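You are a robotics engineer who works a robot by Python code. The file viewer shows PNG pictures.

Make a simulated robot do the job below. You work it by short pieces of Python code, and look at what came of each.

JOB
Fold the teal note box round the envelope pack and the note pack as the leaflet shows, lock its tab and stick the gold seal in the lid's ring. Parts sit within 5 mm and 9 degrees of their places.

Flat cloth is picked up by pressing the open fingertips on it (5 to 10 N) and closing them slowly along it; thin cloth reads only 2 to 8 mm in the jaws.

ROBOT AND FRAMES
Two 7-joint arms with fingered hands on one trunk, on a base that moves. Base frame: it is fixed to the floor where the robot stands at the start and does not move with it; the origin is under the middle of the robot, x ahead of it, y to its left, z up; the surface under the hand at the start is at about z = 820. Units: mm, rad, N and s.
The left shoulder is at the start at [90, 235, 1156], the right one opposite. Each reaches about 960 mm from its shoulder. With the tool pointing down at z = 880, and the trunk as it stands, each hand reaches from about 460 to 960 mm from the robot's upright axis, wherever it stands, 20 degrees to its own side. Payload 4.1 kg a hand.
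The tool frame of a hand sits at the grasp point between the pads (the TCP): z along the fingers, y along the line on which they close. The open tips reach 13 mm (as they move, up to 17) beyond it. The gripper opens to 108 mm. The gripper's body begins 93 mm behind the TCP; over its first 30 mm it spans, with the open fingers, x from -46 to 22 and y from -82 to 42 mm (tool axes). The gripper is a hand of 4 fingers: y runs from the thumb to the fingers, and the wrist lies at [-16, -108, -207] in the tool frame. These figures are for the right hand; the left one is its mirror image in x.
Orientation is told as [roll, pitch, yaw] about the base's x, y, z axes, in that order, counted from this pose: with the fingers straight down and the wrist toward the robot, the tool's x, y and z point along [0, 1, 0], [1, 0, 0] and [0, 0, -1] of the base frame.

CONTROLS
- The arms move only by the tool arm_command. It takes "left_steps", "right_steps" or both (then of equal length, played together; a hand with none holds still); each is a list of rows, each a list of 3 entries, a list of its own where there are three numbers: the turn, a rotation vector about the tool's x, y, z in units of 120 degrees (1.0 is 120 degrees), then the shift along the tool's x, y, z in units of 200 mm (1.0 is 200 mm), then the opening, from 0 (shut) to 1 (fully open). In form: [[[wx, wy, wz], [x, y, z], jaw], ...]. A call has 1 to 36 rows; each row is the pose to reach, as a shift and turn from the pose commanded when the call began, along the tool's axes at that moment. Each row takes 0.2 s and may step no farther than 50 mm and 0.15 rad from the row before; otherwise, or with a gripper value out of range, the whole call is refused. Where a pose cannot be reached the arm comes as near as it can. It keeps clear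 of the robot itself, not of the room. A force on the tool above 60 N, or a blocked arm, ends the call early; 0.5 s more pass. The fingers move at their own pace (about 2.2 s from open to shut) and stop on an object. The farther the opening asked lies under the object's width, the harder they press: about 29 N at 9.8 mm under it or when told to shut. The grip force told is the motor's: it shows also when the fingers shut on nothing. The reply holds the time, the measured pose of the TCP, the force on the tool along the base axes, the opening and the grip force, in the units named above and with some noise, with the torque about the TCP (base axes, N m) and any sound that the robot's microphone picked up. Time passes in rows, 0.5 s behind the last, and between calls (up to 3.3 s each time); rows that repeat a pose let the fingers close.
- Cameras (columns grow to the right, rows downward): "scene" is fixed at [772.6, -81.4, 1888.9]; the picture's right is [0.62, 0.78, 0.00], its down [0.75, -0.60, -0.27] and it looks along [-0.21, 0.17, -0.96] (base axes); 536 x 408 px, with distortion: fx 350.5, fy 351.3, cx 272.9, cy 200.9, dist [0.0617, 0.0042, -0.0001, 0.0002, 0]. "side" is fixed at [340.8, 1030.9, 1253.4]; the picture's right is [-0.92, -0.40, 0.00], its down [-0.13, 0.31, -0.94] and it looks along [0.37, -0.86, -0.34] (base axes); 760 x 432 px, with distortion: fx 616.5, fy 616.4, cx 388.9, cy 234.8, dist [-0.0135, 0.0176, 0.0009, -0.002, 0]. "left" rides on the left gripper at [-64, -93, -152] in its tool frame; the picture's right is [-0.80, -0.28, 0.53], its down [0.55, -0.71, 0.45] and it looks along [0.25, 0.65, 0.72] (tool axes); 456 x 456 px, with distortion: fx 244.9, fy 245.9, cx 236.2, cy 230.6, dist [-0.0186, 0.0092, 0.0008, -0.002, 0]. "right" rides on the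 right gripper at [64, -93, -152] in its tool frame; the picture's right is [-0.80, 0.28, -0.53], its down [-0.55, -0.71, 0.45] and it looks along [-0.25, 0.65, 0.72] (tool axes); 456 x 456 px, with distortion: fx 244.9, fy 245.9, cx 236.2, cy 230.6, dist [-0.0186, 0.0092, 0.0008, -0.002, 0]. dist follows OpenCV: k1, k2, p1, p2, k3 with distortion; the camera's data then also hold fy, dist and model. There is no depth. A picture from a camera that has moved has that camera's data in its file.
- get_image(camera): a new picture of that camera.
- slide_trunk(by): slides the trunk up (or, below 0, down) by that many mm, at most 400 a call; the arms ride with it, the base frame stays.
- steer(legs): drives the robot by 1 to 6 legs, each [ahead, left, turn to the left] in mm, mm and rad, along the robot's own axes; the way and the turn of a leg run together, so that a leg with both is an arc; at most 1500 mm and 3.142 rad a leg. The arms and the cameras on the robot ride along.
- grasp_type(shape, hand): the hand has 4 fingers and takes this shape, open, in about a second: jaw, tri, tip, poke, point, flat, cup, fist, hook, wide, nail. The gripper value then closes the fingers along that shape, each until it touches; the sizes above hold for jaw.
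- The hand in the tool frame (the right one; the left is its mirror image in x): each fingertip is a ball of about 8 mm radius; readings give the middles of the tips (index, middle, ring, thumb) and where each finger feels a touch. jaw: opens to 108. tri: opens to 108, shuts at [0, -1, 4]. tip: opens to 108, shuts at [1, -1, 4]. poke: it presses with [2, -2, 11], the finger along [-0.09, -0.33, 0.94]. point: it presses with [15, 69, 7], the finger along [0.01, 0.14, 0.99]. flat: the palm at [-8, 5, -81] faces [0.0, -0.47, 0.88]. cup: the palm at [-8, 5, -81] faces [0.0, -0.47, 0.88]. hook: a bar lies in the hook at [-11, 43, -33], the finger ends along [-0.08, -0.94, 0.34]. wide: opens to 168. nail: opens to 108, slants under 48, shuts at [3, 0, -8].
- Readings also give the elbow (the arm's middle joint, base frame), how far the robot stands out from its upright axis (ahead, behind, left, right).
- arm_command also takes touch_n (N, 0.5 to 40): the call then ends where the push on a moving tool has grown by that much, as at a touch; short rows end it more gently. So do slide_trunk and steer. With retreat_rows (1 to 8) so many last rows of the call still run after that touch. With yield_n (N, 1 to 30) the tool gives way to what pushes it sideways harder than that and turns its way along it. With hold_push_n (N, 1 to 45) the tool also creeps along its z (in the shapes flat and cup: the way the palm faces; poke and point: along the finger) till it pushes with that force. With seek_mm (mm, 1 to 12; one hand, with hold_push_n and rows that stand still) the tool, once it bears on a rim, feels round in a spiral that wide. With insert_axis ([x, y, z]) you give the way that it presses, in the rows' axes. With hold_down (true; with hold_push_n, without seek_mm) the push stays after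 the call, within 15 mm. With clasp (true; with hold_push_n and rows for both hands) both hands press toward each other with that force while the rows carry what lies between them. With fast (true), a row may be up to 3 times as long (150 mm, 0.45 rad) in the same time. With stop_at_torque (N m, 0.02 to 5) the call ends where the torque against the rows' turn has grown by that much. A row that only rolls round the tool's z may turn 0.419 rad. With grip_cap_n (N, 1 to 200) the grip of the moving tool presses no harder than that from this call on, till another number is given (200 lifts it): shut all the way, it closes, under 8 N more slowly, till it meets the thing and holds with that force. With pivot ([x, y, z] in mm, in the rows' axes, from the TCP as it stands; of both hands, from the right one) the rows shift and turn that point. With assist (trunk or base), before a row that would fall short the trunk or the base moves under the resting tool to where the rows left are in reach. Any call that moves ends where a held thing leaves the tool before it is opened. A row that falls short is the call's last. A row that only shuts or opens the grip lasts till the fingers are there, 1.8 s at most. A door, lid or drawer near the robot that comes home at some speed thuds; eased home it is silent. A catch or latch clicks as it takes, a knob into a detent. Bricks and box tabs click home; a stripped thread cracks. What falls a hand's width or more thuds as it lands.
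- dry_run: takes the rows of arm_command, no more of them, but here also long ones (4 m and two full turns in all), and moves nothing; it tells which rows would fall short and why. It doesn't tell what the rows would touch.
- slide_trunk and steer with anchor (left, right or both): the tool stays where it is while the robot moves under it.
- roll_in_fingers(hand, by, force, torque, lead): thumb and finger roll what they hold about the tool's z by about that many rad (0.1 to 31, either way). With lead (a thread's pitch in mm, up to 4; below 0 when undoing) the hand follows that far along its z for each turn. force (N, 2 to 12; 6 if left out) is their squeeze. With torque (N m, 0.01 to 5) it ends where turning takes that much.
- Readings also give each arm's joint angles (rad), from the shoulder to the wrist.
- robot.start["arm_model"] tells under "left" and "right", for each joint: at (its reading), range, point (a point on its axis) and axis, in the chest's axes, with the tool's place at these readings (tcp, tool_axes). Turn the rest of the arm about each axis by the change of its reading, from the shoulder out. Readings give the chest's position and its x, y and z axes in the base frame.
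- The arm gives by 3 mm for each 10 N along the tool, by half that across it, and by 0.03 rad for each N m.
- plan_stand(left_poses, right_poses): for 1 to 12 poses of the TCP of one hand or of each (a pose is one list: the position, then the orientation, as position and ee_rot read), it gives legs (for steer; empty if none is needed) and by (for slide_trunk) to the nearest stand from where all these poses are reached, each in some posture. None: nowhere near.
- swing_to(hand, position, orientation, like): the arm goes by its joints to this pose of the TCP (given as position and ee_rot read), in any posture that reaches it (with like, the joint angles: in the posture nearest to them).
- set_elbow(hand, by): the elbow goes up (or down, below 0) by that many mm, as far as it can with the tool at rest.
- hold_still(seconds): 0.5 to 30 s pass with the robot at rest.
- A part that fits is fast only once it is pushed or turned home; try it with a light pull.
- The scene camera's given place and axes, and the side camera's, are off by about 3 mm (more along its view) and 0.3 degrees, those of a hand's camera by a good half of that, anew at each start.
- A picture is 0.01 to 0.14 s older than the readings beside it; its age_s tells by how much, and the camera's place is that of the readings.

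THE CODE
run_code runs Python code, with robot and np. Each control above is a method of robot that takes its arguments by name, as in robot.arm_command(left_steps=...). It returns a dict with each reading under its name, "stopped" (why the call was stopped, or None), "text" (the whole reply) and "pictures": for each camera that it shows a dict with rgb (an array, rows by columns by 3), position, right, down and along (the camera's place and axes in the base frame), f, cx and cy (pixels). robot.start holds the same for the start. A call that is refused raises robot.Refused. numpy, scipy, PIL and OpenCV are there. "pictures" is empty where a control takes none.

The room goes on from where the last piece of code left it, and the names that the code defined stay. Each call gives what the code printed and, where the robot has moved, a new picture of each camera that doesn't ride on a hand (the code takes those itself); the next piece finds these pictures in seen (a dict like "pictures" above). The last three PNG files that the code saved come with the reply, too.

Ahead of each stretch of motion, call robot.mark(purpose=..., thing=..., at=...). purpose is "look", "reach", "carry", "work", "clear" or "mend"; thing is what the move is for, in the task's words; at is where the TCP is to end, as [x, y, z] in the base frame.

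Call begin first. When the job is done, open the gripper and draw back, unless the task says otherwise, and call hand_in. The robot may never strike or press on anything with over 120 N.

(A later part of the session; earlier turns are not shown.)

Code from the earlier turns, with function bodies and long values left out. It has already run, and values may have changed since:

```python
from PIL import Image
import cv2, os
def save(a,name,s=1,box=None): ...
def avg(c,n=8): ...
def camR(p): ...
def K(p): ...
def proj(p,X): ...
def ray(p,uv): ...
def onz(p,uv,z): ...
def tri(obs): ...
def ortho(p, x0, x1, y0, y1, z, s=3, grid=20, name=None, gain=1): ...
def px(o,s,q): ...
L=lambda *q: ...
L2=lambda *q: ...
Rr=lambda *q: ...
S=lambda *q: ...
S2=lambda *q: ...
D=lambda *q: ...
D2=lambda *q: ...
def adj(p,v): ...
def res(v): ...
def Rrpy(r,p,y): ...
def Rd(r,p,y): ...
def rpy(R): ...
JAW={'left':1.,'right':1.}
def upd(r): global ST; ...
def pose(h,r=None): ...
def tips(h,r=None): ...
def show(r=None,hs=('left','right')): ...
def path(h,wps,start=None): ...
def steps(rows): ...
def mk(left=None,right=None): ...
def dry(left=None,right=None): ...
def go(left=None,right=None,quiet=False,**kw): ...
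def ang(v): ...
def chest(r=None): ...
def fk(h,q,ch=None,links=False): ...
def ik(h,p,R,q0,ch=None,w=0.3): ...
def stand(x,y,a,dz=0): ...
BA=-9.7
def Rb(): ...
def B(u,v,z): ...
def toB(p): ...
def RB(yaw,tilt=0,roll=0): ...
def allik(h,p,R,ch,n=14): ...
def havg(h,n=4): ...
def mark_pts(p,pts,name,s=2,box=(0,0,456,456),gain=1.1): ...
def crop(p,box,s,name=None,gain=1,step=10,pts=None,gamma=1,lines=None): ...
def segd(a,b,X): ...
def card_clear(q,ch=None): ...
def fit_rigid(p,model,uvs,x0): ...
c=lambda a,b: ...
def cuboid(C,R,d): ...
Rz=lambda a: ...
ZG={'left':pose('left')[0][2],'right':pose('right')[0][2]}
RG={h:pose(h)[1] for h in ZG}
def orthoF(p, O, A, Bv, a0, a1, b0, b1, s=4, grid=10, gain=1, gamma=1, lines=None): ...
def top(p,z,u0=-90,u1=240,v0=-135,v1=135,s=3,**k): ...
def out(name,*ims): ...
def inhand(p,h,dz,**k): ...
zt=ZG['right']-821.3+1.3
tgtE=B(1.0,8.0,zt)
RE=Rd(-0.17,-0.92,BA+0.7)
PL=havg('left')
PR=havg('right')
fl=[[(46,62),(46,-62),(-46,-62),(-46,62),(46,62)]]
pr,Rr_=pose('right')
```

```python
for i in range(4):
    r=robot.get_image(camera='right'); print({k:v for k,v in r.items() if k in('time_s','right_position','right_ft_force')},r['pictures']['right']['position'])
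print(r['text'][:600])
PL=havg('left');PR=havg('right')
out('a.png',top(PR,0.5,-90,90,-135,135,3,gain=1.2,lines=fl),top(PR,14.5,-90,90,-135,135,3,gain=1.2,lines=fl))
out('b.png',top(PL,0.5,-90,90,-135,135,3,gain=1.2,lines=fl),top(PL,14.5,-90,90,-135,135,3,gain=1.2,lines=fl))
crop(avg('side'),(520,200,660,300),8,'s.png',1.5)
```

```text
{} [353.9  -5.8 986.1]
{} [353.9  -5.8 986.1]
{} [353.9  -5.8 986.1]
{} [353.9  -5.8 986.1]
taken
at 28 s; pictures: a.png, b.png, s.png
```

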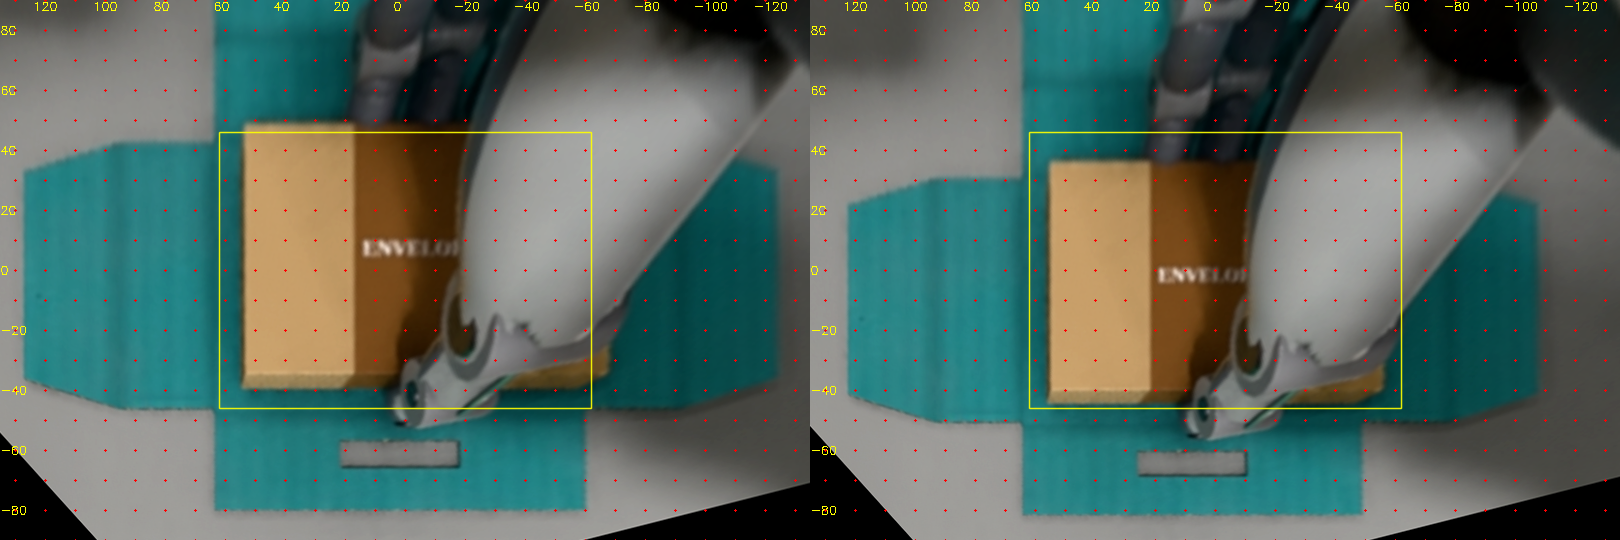

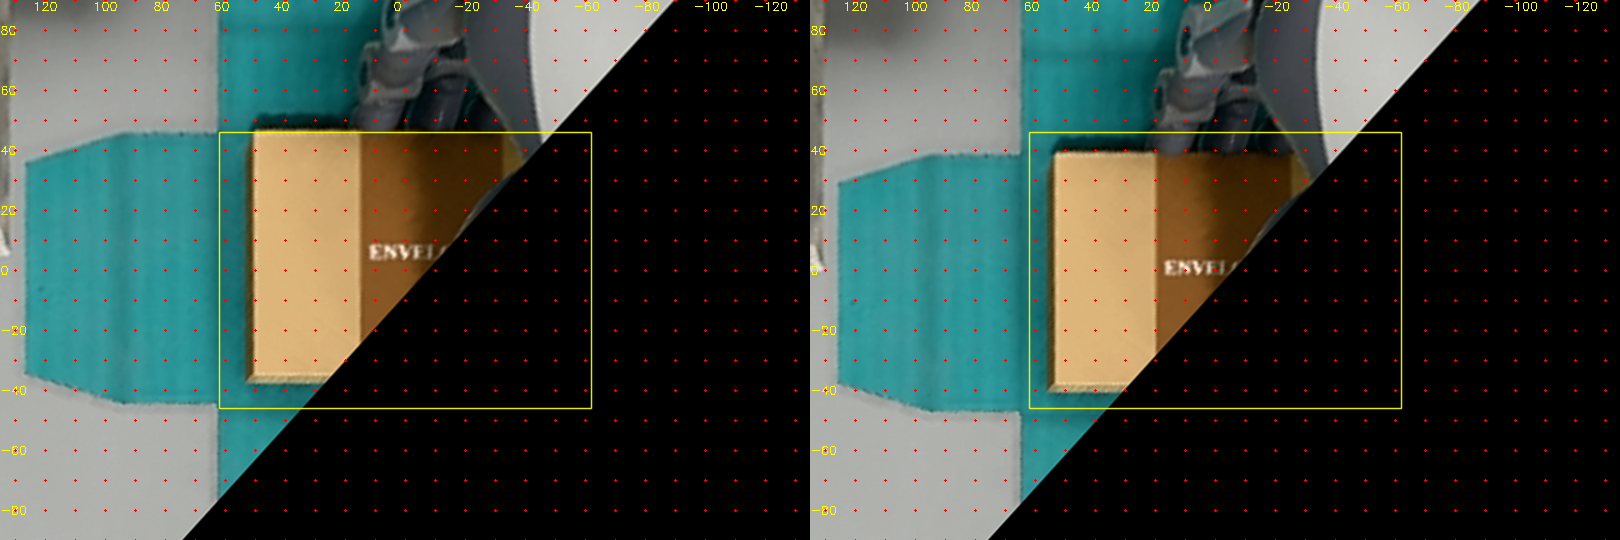

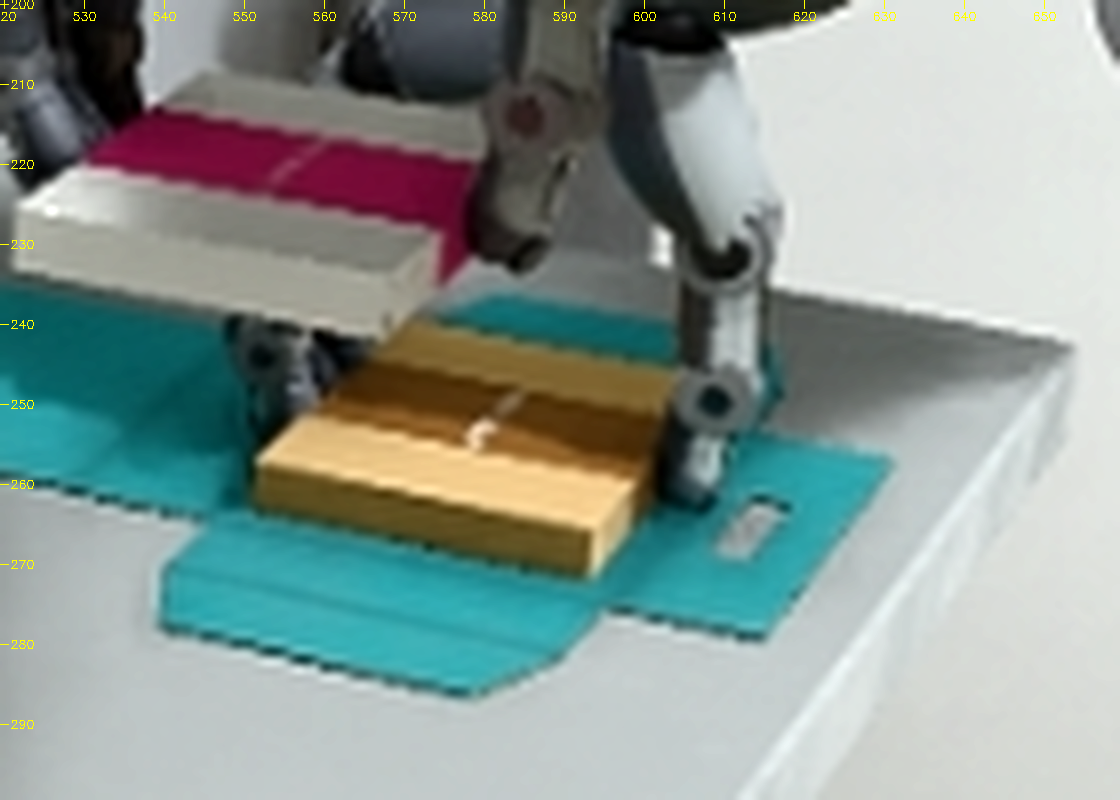

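```python
pr,Rr_=pose('right'); d=Rb()@[0,1.8,0]
robot.mark(purpose='carry',thing='envelope pack',at=(pr+d).tolist())
go(right=[(1,pr+d*.5+[0,0,.8],None,None),(1,pr+d+[0,0,.2],None,None),(1,pr+d+[0,0,-.4],None,.66),(3,None,None,.85)],quiet=True)
robot.mark(purpose='carry',thing='note pack',at=B(-1.2,-4,27).tolist())
pr,Rr_=pose('right')
RN=Rd(0.3,-.86,BA-1.8)
go(right=[(3,pr+[0,0,40],None,None),(7,B(0,-150,95),RB(45,8),None),(4,B(0,-185,85),RB(70,15),None)],
   left=[(3,None,None,None),(8,B(-1,15,72),RN,None),(3,B(-1.2,-4,36),RN,None)])
PL=havg('left');PR=havg('right')
zl=pose('left')[0][2]-821.3+0.3; print(toB(pose('left')[0]))
out('a.png',top(PL,0.5,-90,90,-135,135,3,gain=1.2,lines=fl),top(PL,zl,-90,90,-135,135,3,gain=1.2,lines=fl))
out('b.png',top(PR,0.5,-90,90,-135,135,3,gain=1.2,lines=fl),top(PR,14.5,-90,90,-135,135,3,gain=1.2,lines=fl))
out('c.png',top(PL,14.5,-90,90,-135,135,3,gain=1.2,lines=fl),top(PR,zl,-90,90,-135,135,3,gain=1.2,lines=fl))
```

```text
t 34.9 stopped: None
left [435.7 -94.8 856.3] [  0.23  -0.86 -11.52] F [0.4, -0.5, 0.1] T [0.01, 0.0, 0.03] open 68.4 grip 12.2 jaw
   tips [[-8.6, 41.0, 5.2], [10.0, 40.4, 3.8], [27.7, 40.2, 0.2], [5.1, -43.9, 2.7]] q [1.077, 0.503, -1.176, 1.868, 0.524, -1.573, 1.429] elb [274.2, 276.7, 1009.5]
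right [ 407.5 -274.3  904.7] [ -0.11 -15.01  60.45] F [-0.7, 1.1, 0.1] T [-0.01, 0.0, 0.02] open 90.7 grip 0.0 jaw
   tips [[9.2, 52.8, 4.4], [-9.9, 53.0, 4.2], [-28.3, 53.7, 0.4], [-6.2, -52.4, 2.1]] q [0.763, 0.977, -0.578, 1.843, 1.644, -1.023, -0.476] elb [22.4, -537.9, 1019.9]
  > left_touch: [[-8.7, 36.1, 5.1], [9.8, 35.0, 3.6], [26.7, 35.6, -0.4], [5.2, -37.6, 3.1]]
  > left joints allow a turn about the tool's z of: [4.014, -1.745]
  > right joints allow a turn about the tool's z of: [2.967, -2.793]
[-1.58 -2.6  35.  ]
at 35 s; pictures: scene, side, a.png, b.png, c.png
```

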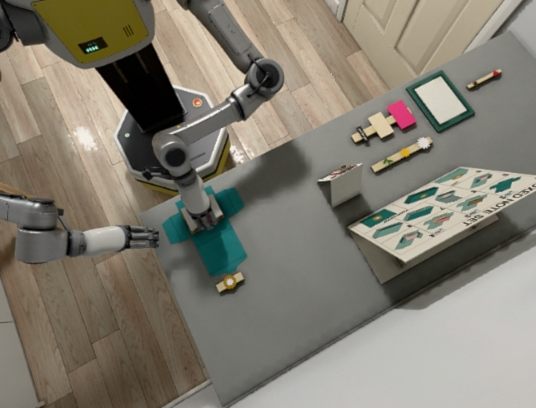

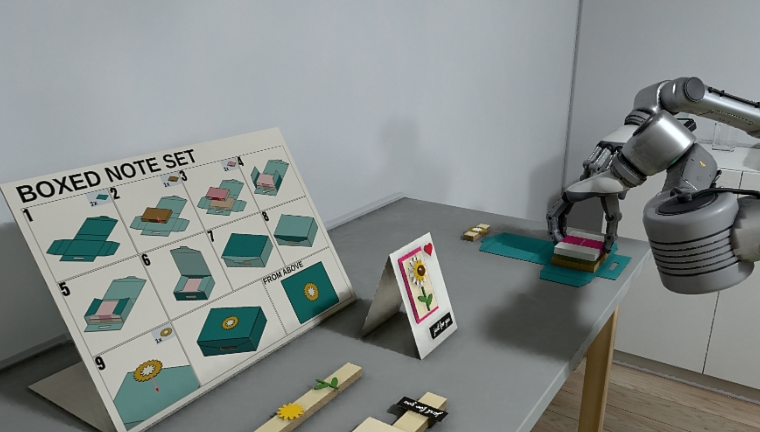

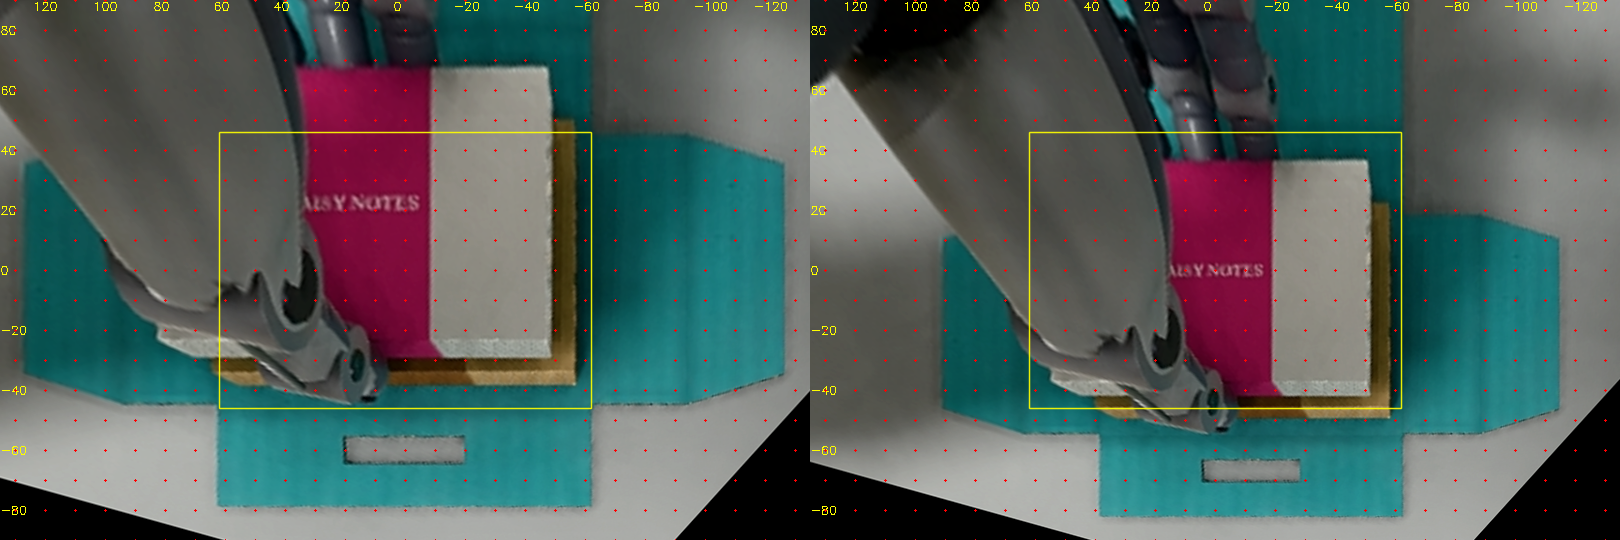

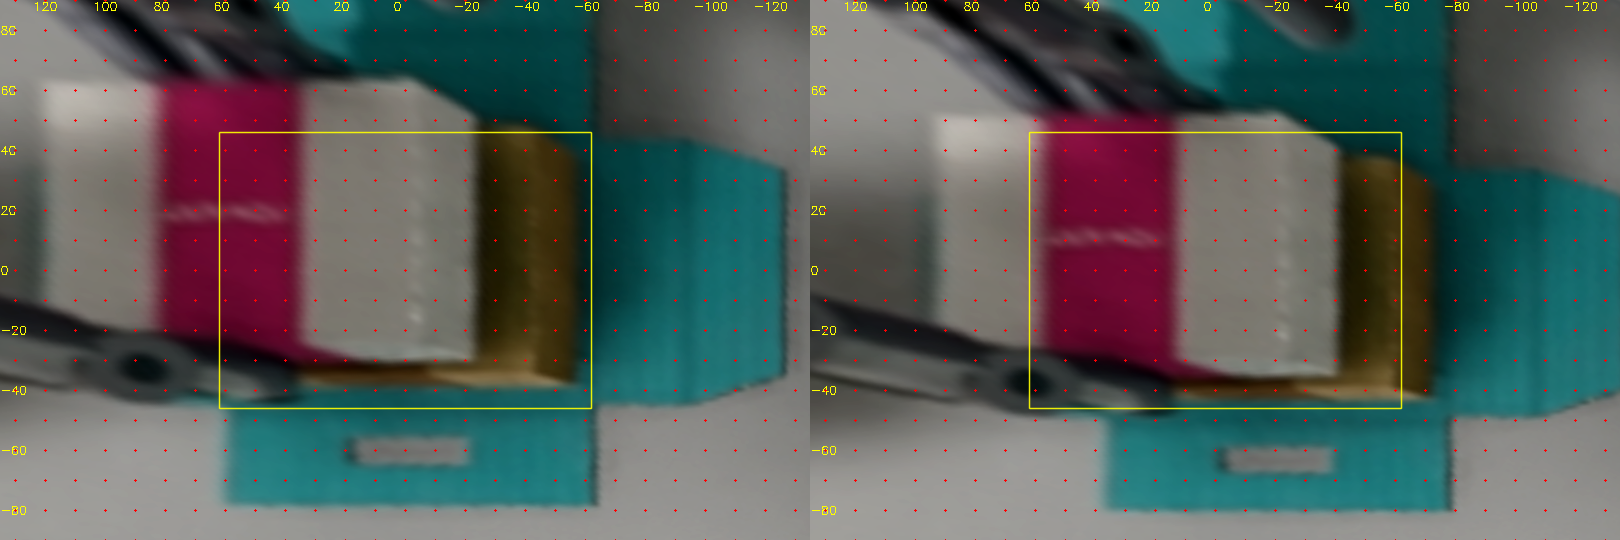

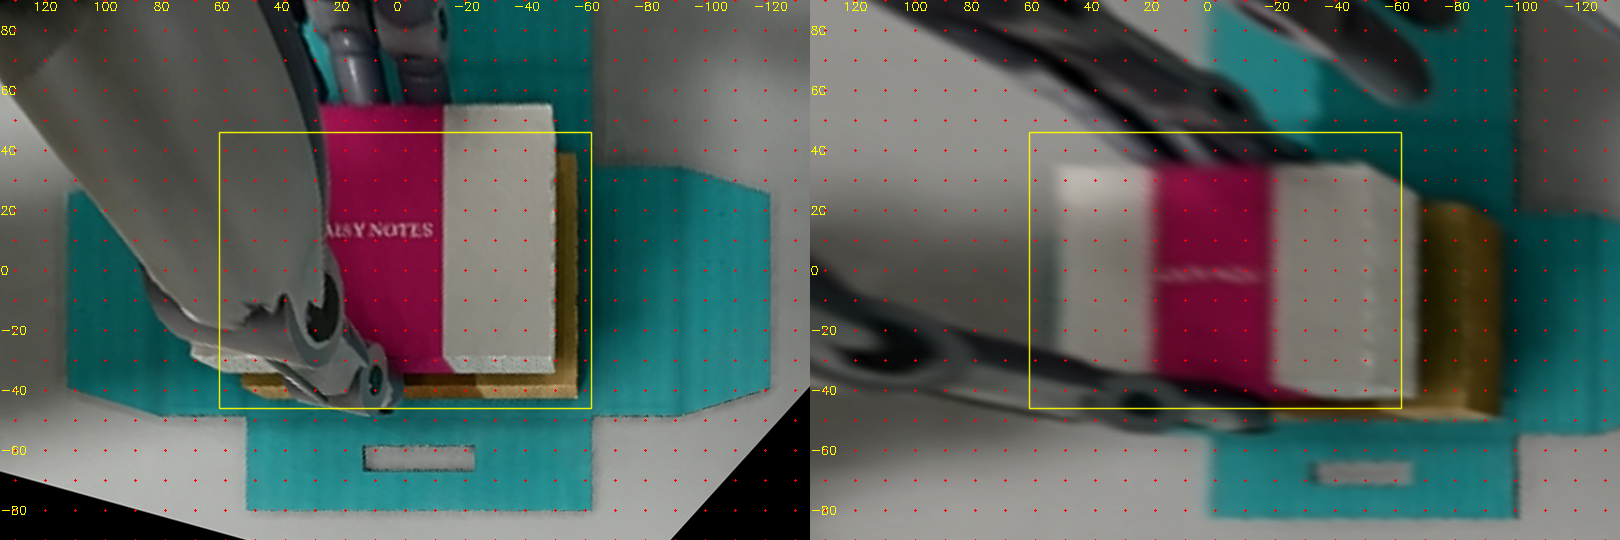

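```python
pl,Rl=pose('left'); d=Rb()@[0.3,-1.7,0]
robot.mark(purpose='carry',thing='note pack',at=(pl+d+[0,0,-8]).tolist())
go(left=[(2,pl+d+[0,0,-4.5],None,None),(5,pl+d+[0,0,-12],None,None)],touch_n=2.5)
print(toB(pose('left')[0]))
def still(h,n,**kw):
    r=upd(robot.arm_command(**{h+'_steps':[[[0,0,0],[0,0,0],JAW[h]]]*n},**kw)); show(r,[h]); return r
robot.mark(purpose='work',thing='note pack, held down on the box floor',at=pose('left')[0].tolist())
still('left',4,hold_push_n=7,hold_down=True)
robot.mark(purpose='reach',thing='right side wall of the box',at=B(0,-110,15).tolist())
r=upd(robot.grasp_type(shape='nail',hand='right')); JAW['right']=1.; show()
PL=havg('left');PR=havg('right')
out('a.png',top(PL,0.5,-90,90,-135,135,3,gain=1.2,lines=fl),top(PL,27.5,-90,90,-135,135,3,gain=1.2,lines=fl))
out('b.png',crop(PL,(0,0,456,456),1.8,None,1.2,50,pts=tips('right')),crop(PR,(0,0,456,456),1.8,None,1.3,50,pts=tips('right')))
```

```text
t 36.9 stopped: stopped in row 7 (left hand): the force on the tool changed by as much as was asked; the commanded pose now lies on the row's line, as far along as the tool got
left [436.  -97.9 846.3] [  0.23  -0.86 -11.52] F [1.0, 0.1, 0.1] T [-0.02, -0.02, 0.01] open 67.8 grip 12.3 jaw
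   tips [[-8.6, 41.0, 5.2], [9.7, 39.8, 3.8], [27.7, 40.2, 0.2], [5.8, -43.5, 1.9]] q [1.075, 0.496, -1.197, 1.854, 0.513, -1.555, 1.443] elb [270.8, 274.8, 1004.7]
  > left_touch: [[-9.0, 36.3, 4.9], [9.8, 34.7, 3.6], [26.8, 34.7, 0.2], [5.0, -37.8, 3.0]]
  > left joints allow a turn about the tool's z of: [4.014, -1.745]
  > stopped in row 7 (left hand): the force on the tool changed by as much as was asked; the commanded pose now lies on the row's line, as far along as the tool got
[-0.77 -5.61 25.  ]
t 38.2 stopped: None
left [436.2 -97.5 845.8] [  0.23  -0.92 -11.52] F [0.0, -0.5, 6.1] T [0.03, 0.07, -0.02] open 68.4 grip 11.7 jaw
   tips [[-8.6, 41.0, 5.2], [9.7, 39.8, 3.8], [27.7, 40.2, 0.2], [4.8, -44.5, 3.3]] q [1.073, 0.497, -1.197, 1.852, 0.51, -1.552, 1.442] elb [272.6, 273.4, 1004.6]
  > left_mean force: [-0.24, -1.03, 4.4]
  > left_still pressing with: 7
  > left_touch: [[-9.6, 36.0, 5.1], [9.0, 34.8, 4.1], [27.0, 34.8, -0.2], [5.0, -38.2, 3.1]]
  > right_mean force: [0.12, 0.18, 0.01]
  > left joints allow a turn about the tool's z of: [4.014, -1.745]
t 39.1 stopped: None
left [436.2 -97.5 845.8] [  0.23  -0.92 -11.52] F [0.5, -1.1, 5.3] T [0.05, 0.02, 0.01] open 68.4 grip 12.3 jaw
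   tips [[-8.6, 41.0, 5.2], [9.7, 39.8, 3.8], [27.7, 40.2, 0.2], [4.8, -44.5, 3.3]] q [1.073, 0.497, -1.197, 1.852, 0.51, -1.552, 1.442] elb [272.6, 273.4, 1004.6]
right [ 407.2 -273.9  904.7] [ -0.11 -15.01  60.45] F [0.2, 1.0, 1.3] T [0.03, 0.03, -0.03] open 103.3 grip 0.0 nail
   tips [[-0.1, 60.4, 4.9], [-9.7, -4.3, -45.6], [-28.0, -8.4, -57.0], [-7.5, -60.9, 1.7]] q [0.763, 0.976, -0.579, 1.841, 1.642, -1.021, -0.476] elb [22.4, -537.9, 1019.9]
  > left_still pressing with: 7
  > left_touch: [[-8.9, 36.0, 5.2], [9.0, 35.6, 3.6], [26.9, 34.8, 0.1], [5.4, -37.8, 2.7]]
at 39 s; pictures: scene, side, a.png, b.png
```

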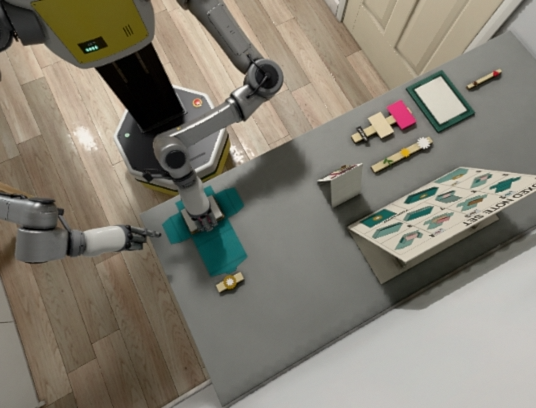

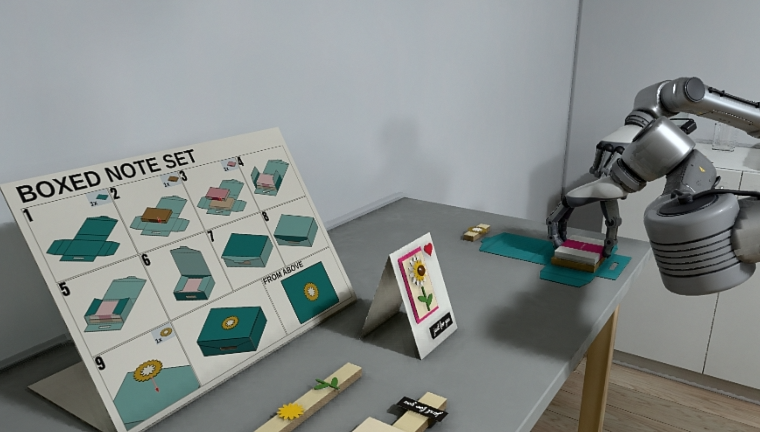

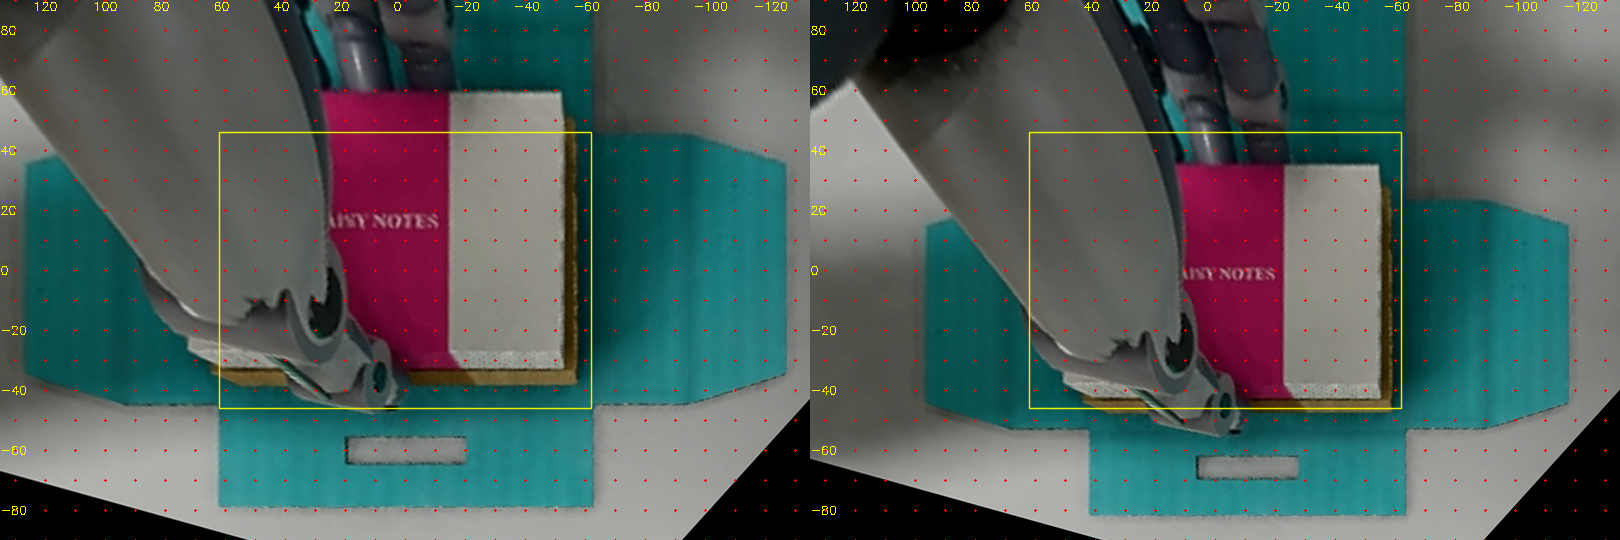

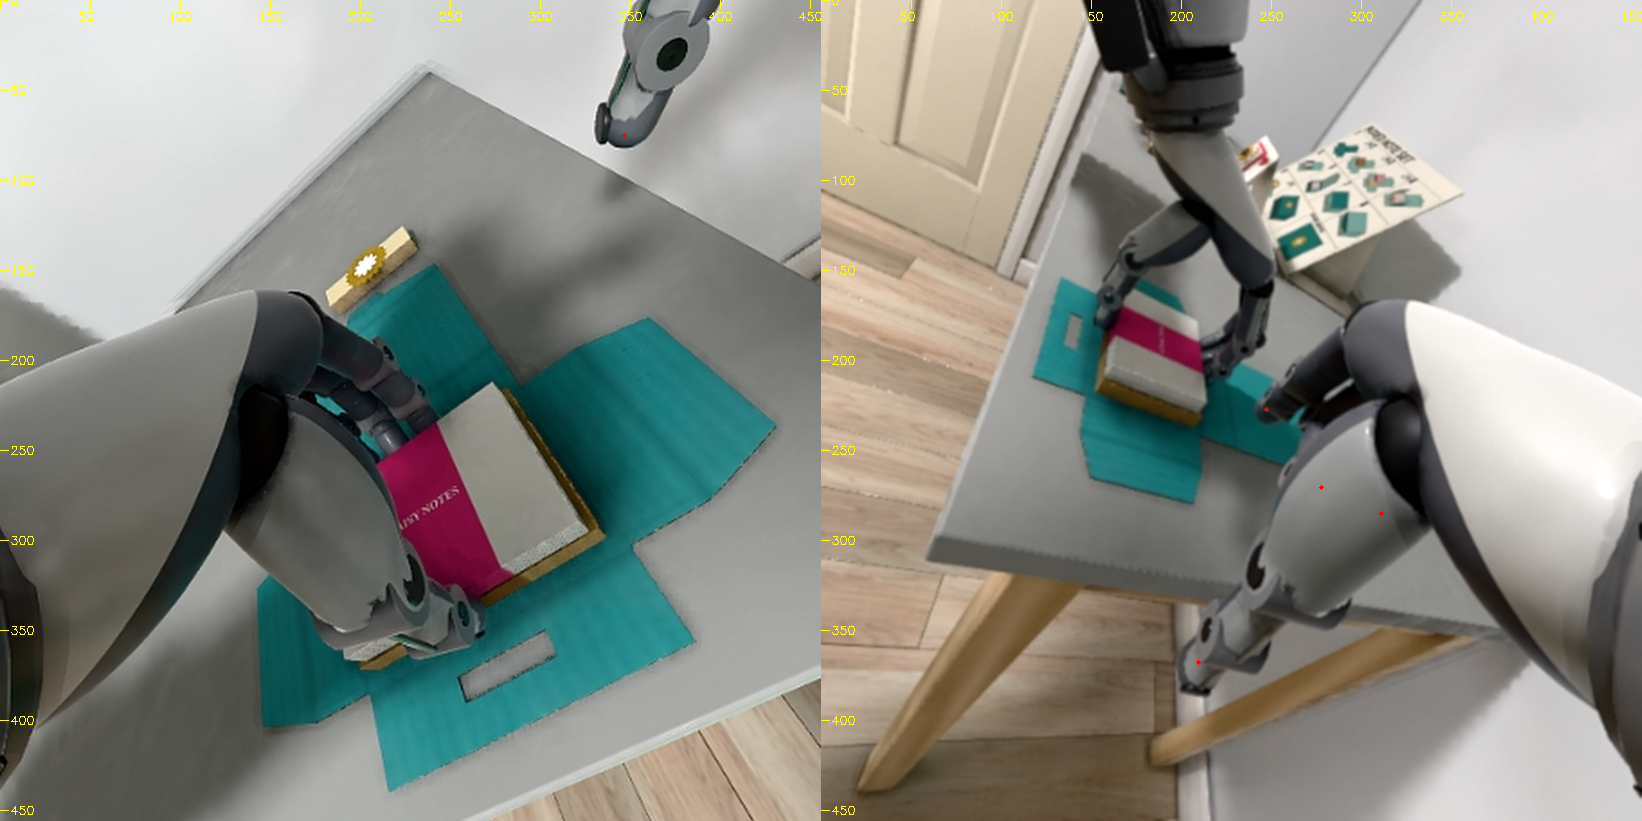

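```python
Rw=RB(90,12)
tg=B(5,-140,30)-Rw@np.array([0,-24,-5.])
robot.mark(purpose='reach',thing='right side flap of the box',at=tg.tolist())
go(right=[(9,tg,Rw,.3)]); still('right',1) if False else None
print(toB(tips('right')))
PL=havg('left');PR=havg('right')
out('a.png',crop(PL,(290,30,456,260),4,None,1.3,10,pts=tips('right')),crop(PR,(130,190,310,420),4,None,1.5,10,pts=tips('right')))
```

```text
t 41.4 stopped: None
right [ 424.1 -207.   852.5] [  0.17 -12.09  80.27] F [-0.9, 0.1, 0.0] T [-0.01, -0.01, 0.07] open 35.8 grip 5.8 nail
   tips [[0.7, 24.3, -8.0], [-9.6, -4.0, -52.3], [-27.2, -7.5, -60.1], [-1.0, -27.6, -8.6]] q [0.885, 0.757, -0.679, 1.59, 1.751, -1.213, -0.834] elb [90.7, -475.4, 1000.4]
  > left_still pressing with: 7
  > left_touch: [[-9.7, 35.1, 4.5], [8.3, 34.9, 3.3], [26.7, 35.9, -1.0], [5.3, -39.1, 2.5]]
  > right joints allow a turn about the tool's z of: [1.92, -2.443]
[[   5.22  -93.07   44.11]
 [  15.64 -130.02   81.47]
 [  33.26 -135.07   88.32]
 [   6.9  -143.94   33.83]]
at 41 s; pictures: scene, side, a.png
```

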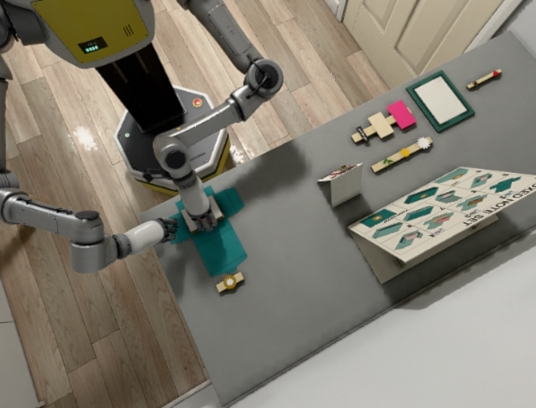

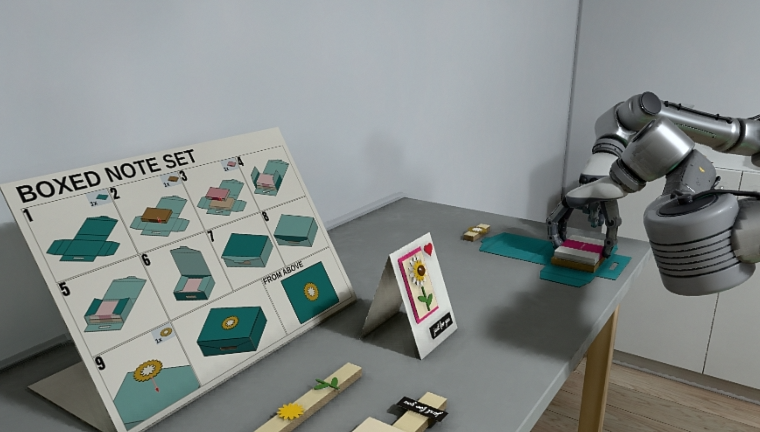

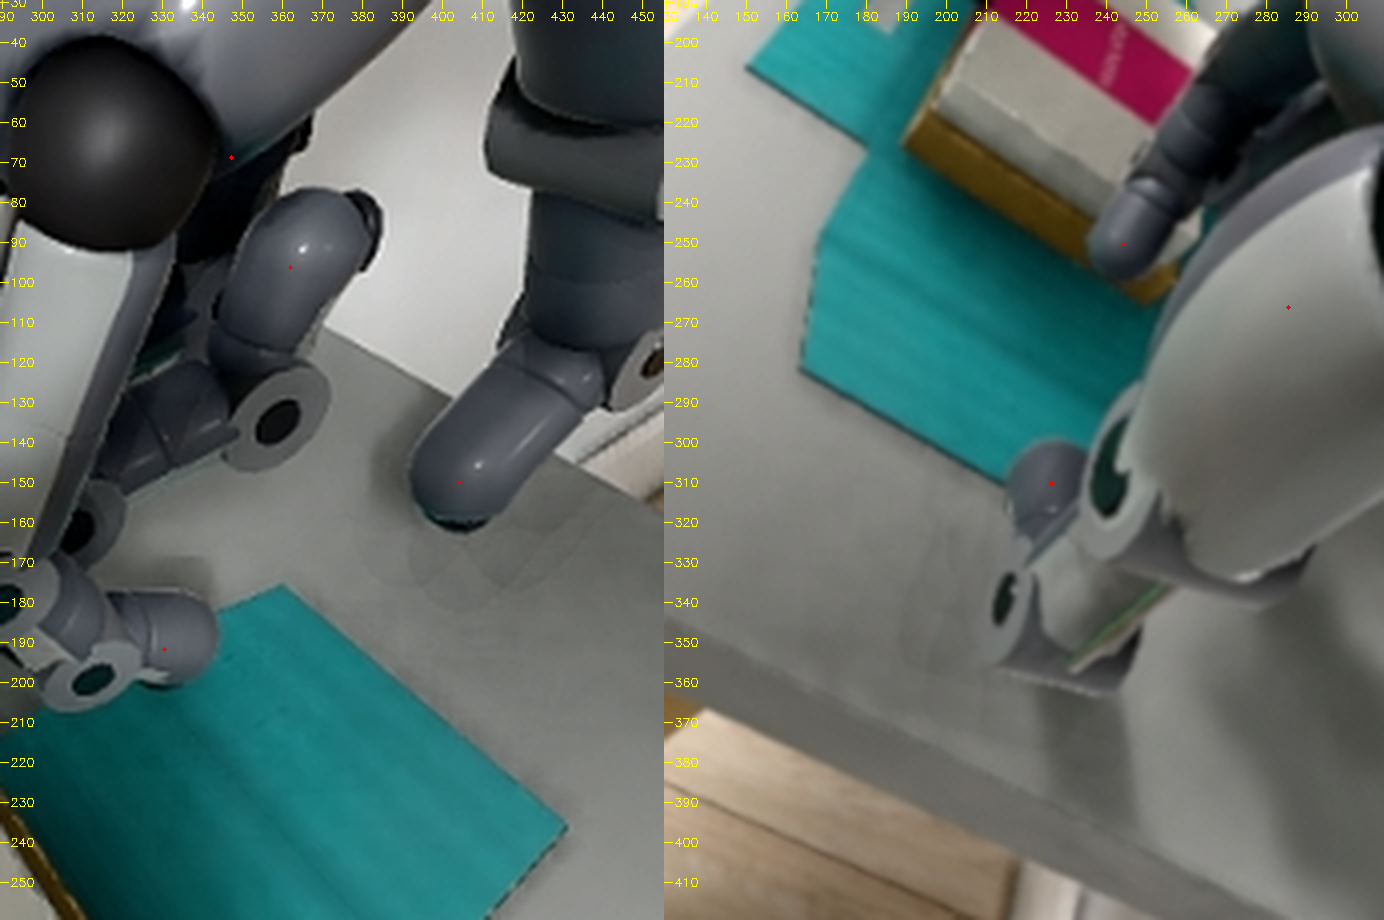

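```python
def sideview(p,u,v0=-190,v1=-60,z0=-5,z1=100,s=7,**k): return orthoF(p,B(u,0,0),np.array([0,0,1.]),Rb()[:,1],z0,z1,v0,v1,s,**k)
PL=havg('left',10)
out('a.png',sideview(PL,6.9,gain=1.5,gamma=.8),crop(PL,(380,105,456,180),10,None,1.6,10,gamma=.8))
print(toB(PL['position']))
crop(avg('side'),(540,150,660,290),8,'s.png',1.5,pts=tips('right'))
```

```text
[-96.47 -67.91 174.27]
at 41 s; pictures: a.png, s.png
```

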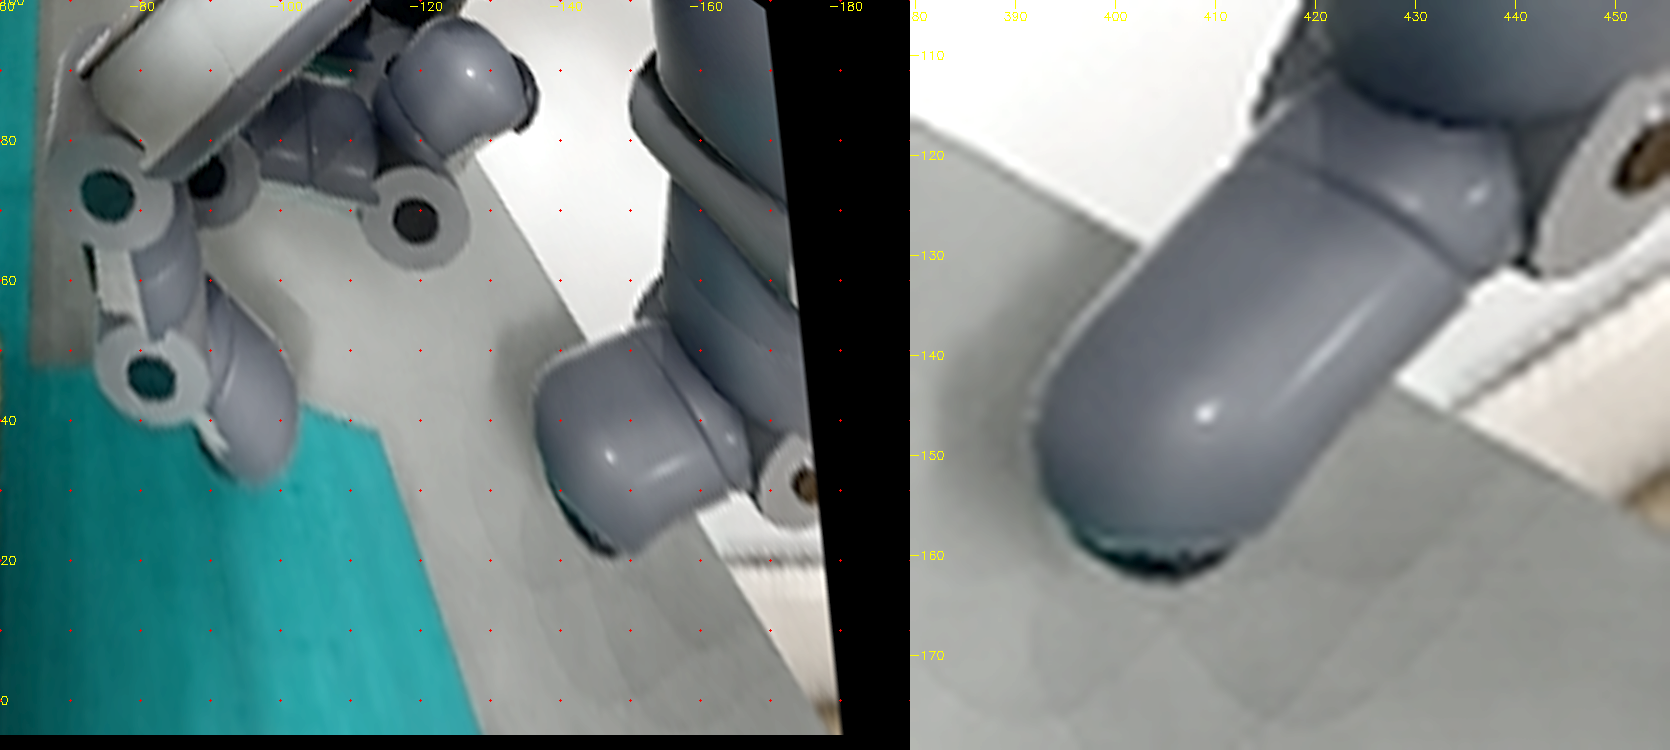

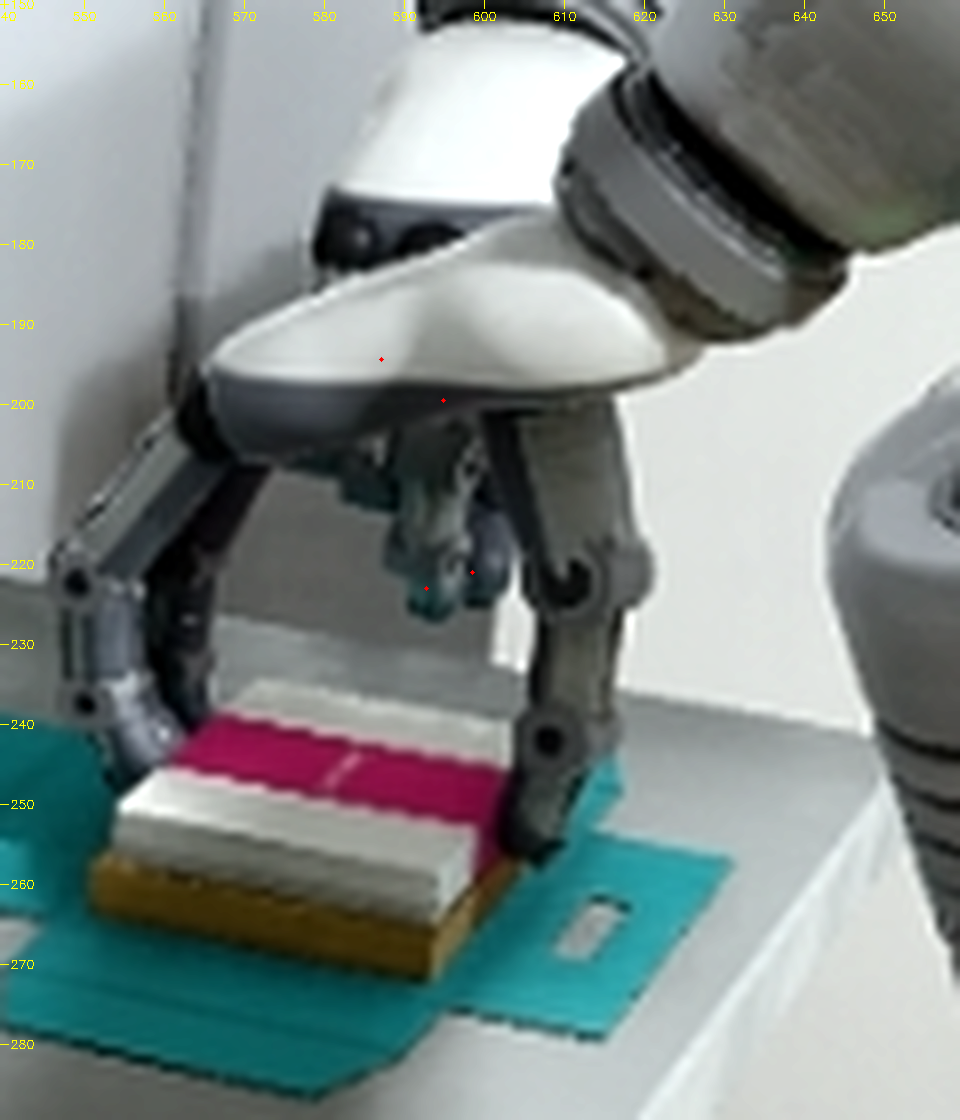

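```python
pr,Rr_=pose('right')
robot.mark(purpose='reach',thing='right side flap of the box',at=(pr+Rb()@[-2,3,-25]).tolist())
go(right=[(4,pr+Rb()@[-2,3,-19],None,None),(7,pr+Rb()@[-2,3,-31],None,None)],touch_n=2)
print(toB(tips('right')))
PL=havg('left');PR=havg('right')
out('a.png',crop(PL,(340,120,456,260),6,None,1.5,10,pts=tips('right')),crop(PR,(150,240,280,380),6,None,1.6,10,pts=tips('right')))
```

```text
t 44.0 stopped: stopped in row 10 (right hand): the force on the tool changed by as much as was asked; the commanded pose now lies on the row's line, as far along as the tool got
right [ 421.2 -203.8  825. ] [  0.17 -12.09  80.16] F [-0.4, -0.3, 0.7] T [-0.03, -0.02, -0.03] open 32.7 grip 0.1 nail
   tips [[0.4, 23.9, -7.3], [-10.4, -3.7, -50.3], [-27.2, -7.5, -60.1], [-0.1, -24.6, -8.2]] q [0.853, 0.737, -0.693, 1.573, 1.726, -1.192, -0.867] elb [84.7, -470.9, 990.9]
  > left_still pressing with: 7
  > left_touch: [[-8.8, 36.1, 5.0], [9.1, 35.3, 3.6], [27.4, 35.1, -0.2], [5.4, -37.8, 3.2]]
  > right_touch: [-, -, -, [3.0, -29.2, -1.3]]
  > right joints allow a turn about the tool's z of: [1.745, -2.443]
  > stopped in row 10 (right hand): the force on the tool changed by as much as was asked; the commanded pose now lies on the row's line, as far along as the tool got
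[[   2.17  -90.65   15.84]
 [  13.   -126.66   52.08]
 [  29.82 -132.46   60.82]
 [   2.55 -138.26    6.57]]
at 44 s; pictures: scene, side, a.png
```

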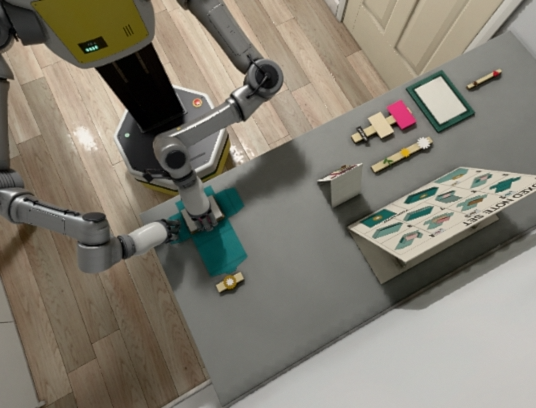

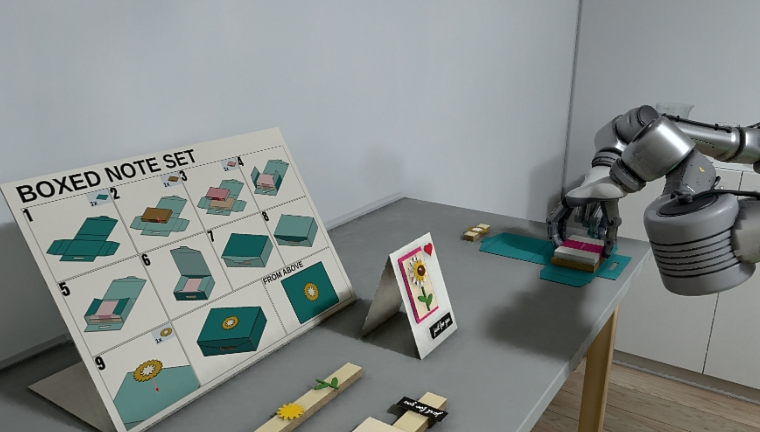

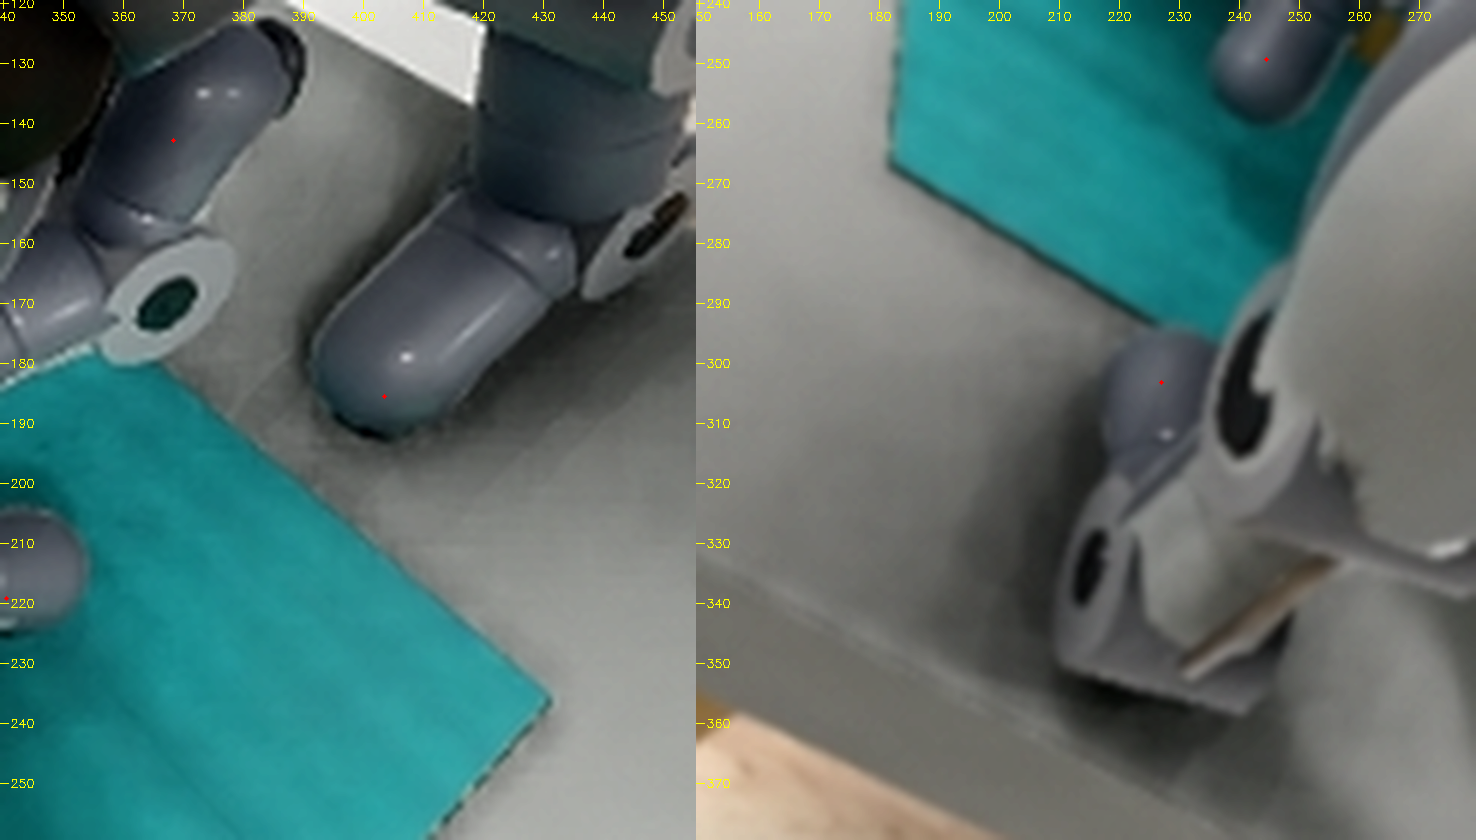

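```python
pr,Rr_=pose('right')
robot.mark(purpose='work',thing='right side flap of the box',at=(pr+Rb()@[0,16,0]).tolist())
go(right=[(8,pr+Rb()@[0,16,0],None,None)],hold_push_n=2.5,touch_n=5)
print(toB(tips('right')))
PL=havg('left');PR=havg('right')
out('a.png',crop(PL,(320,130,456,280),6,None,1.5,10,pts=tips('right')),crop(PR,(150,230,280,380),6,None,1.6,10,pts=tips('right')))
out('b.png',top(PL,0.5,-90,90,-150,135,4,gain=1.2,lines=fl))
```

```text
t 45.6 stopped: stopped in row 6 (right hand): the force on the tool changed by as much as was asked; the commanded pose now lies on the row's line, as far along as the tool got
right [ 422.9 -197.4  824.9] [  0.17 -12.03  80.1 ] F [-1.4, -2.3, 2.1] T [-0.06, 0.05, -0.03] open 32.6 grip 0.1 nail
   tips [[0.4, 23.9, -7.3], [-10.4, -3.7, -50.3], [-27.2, -7.5, -60.1], [-0.7, -25.7, -8.6]] q [0.86, 0.723, -0.7, 1.574, 1.712, -1.185, -0.848] elb [91.3, -467.5, 987.9]
  > left_still pressing with: 7
  > left_touch: [[-8.4, 34.8, 5.1], [8.3, 35.4, 3.5], [27.5, 35.1, 0.2], [5.2, -38.9, 2.7]]
  > right_touch: [-, -, -, [-1.8, -22.8, -0.5]]
  > right joints allow a turn about the tool's z of: [1.745, -2.443]
  > stopped in row 6 (right hand): the force on the tool changed by as much as was asked; the commanded pose now lies on the row's line, as far along as the tool got
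[[   2.78  -84.04   15.72]
 [  13.59 -120.03   51.99]
 [  30.4  -125.84   60.74]
 [   3.72 -132.82    6.65]]
at 46 s; pictures: scene, side, a.png, b.png
```

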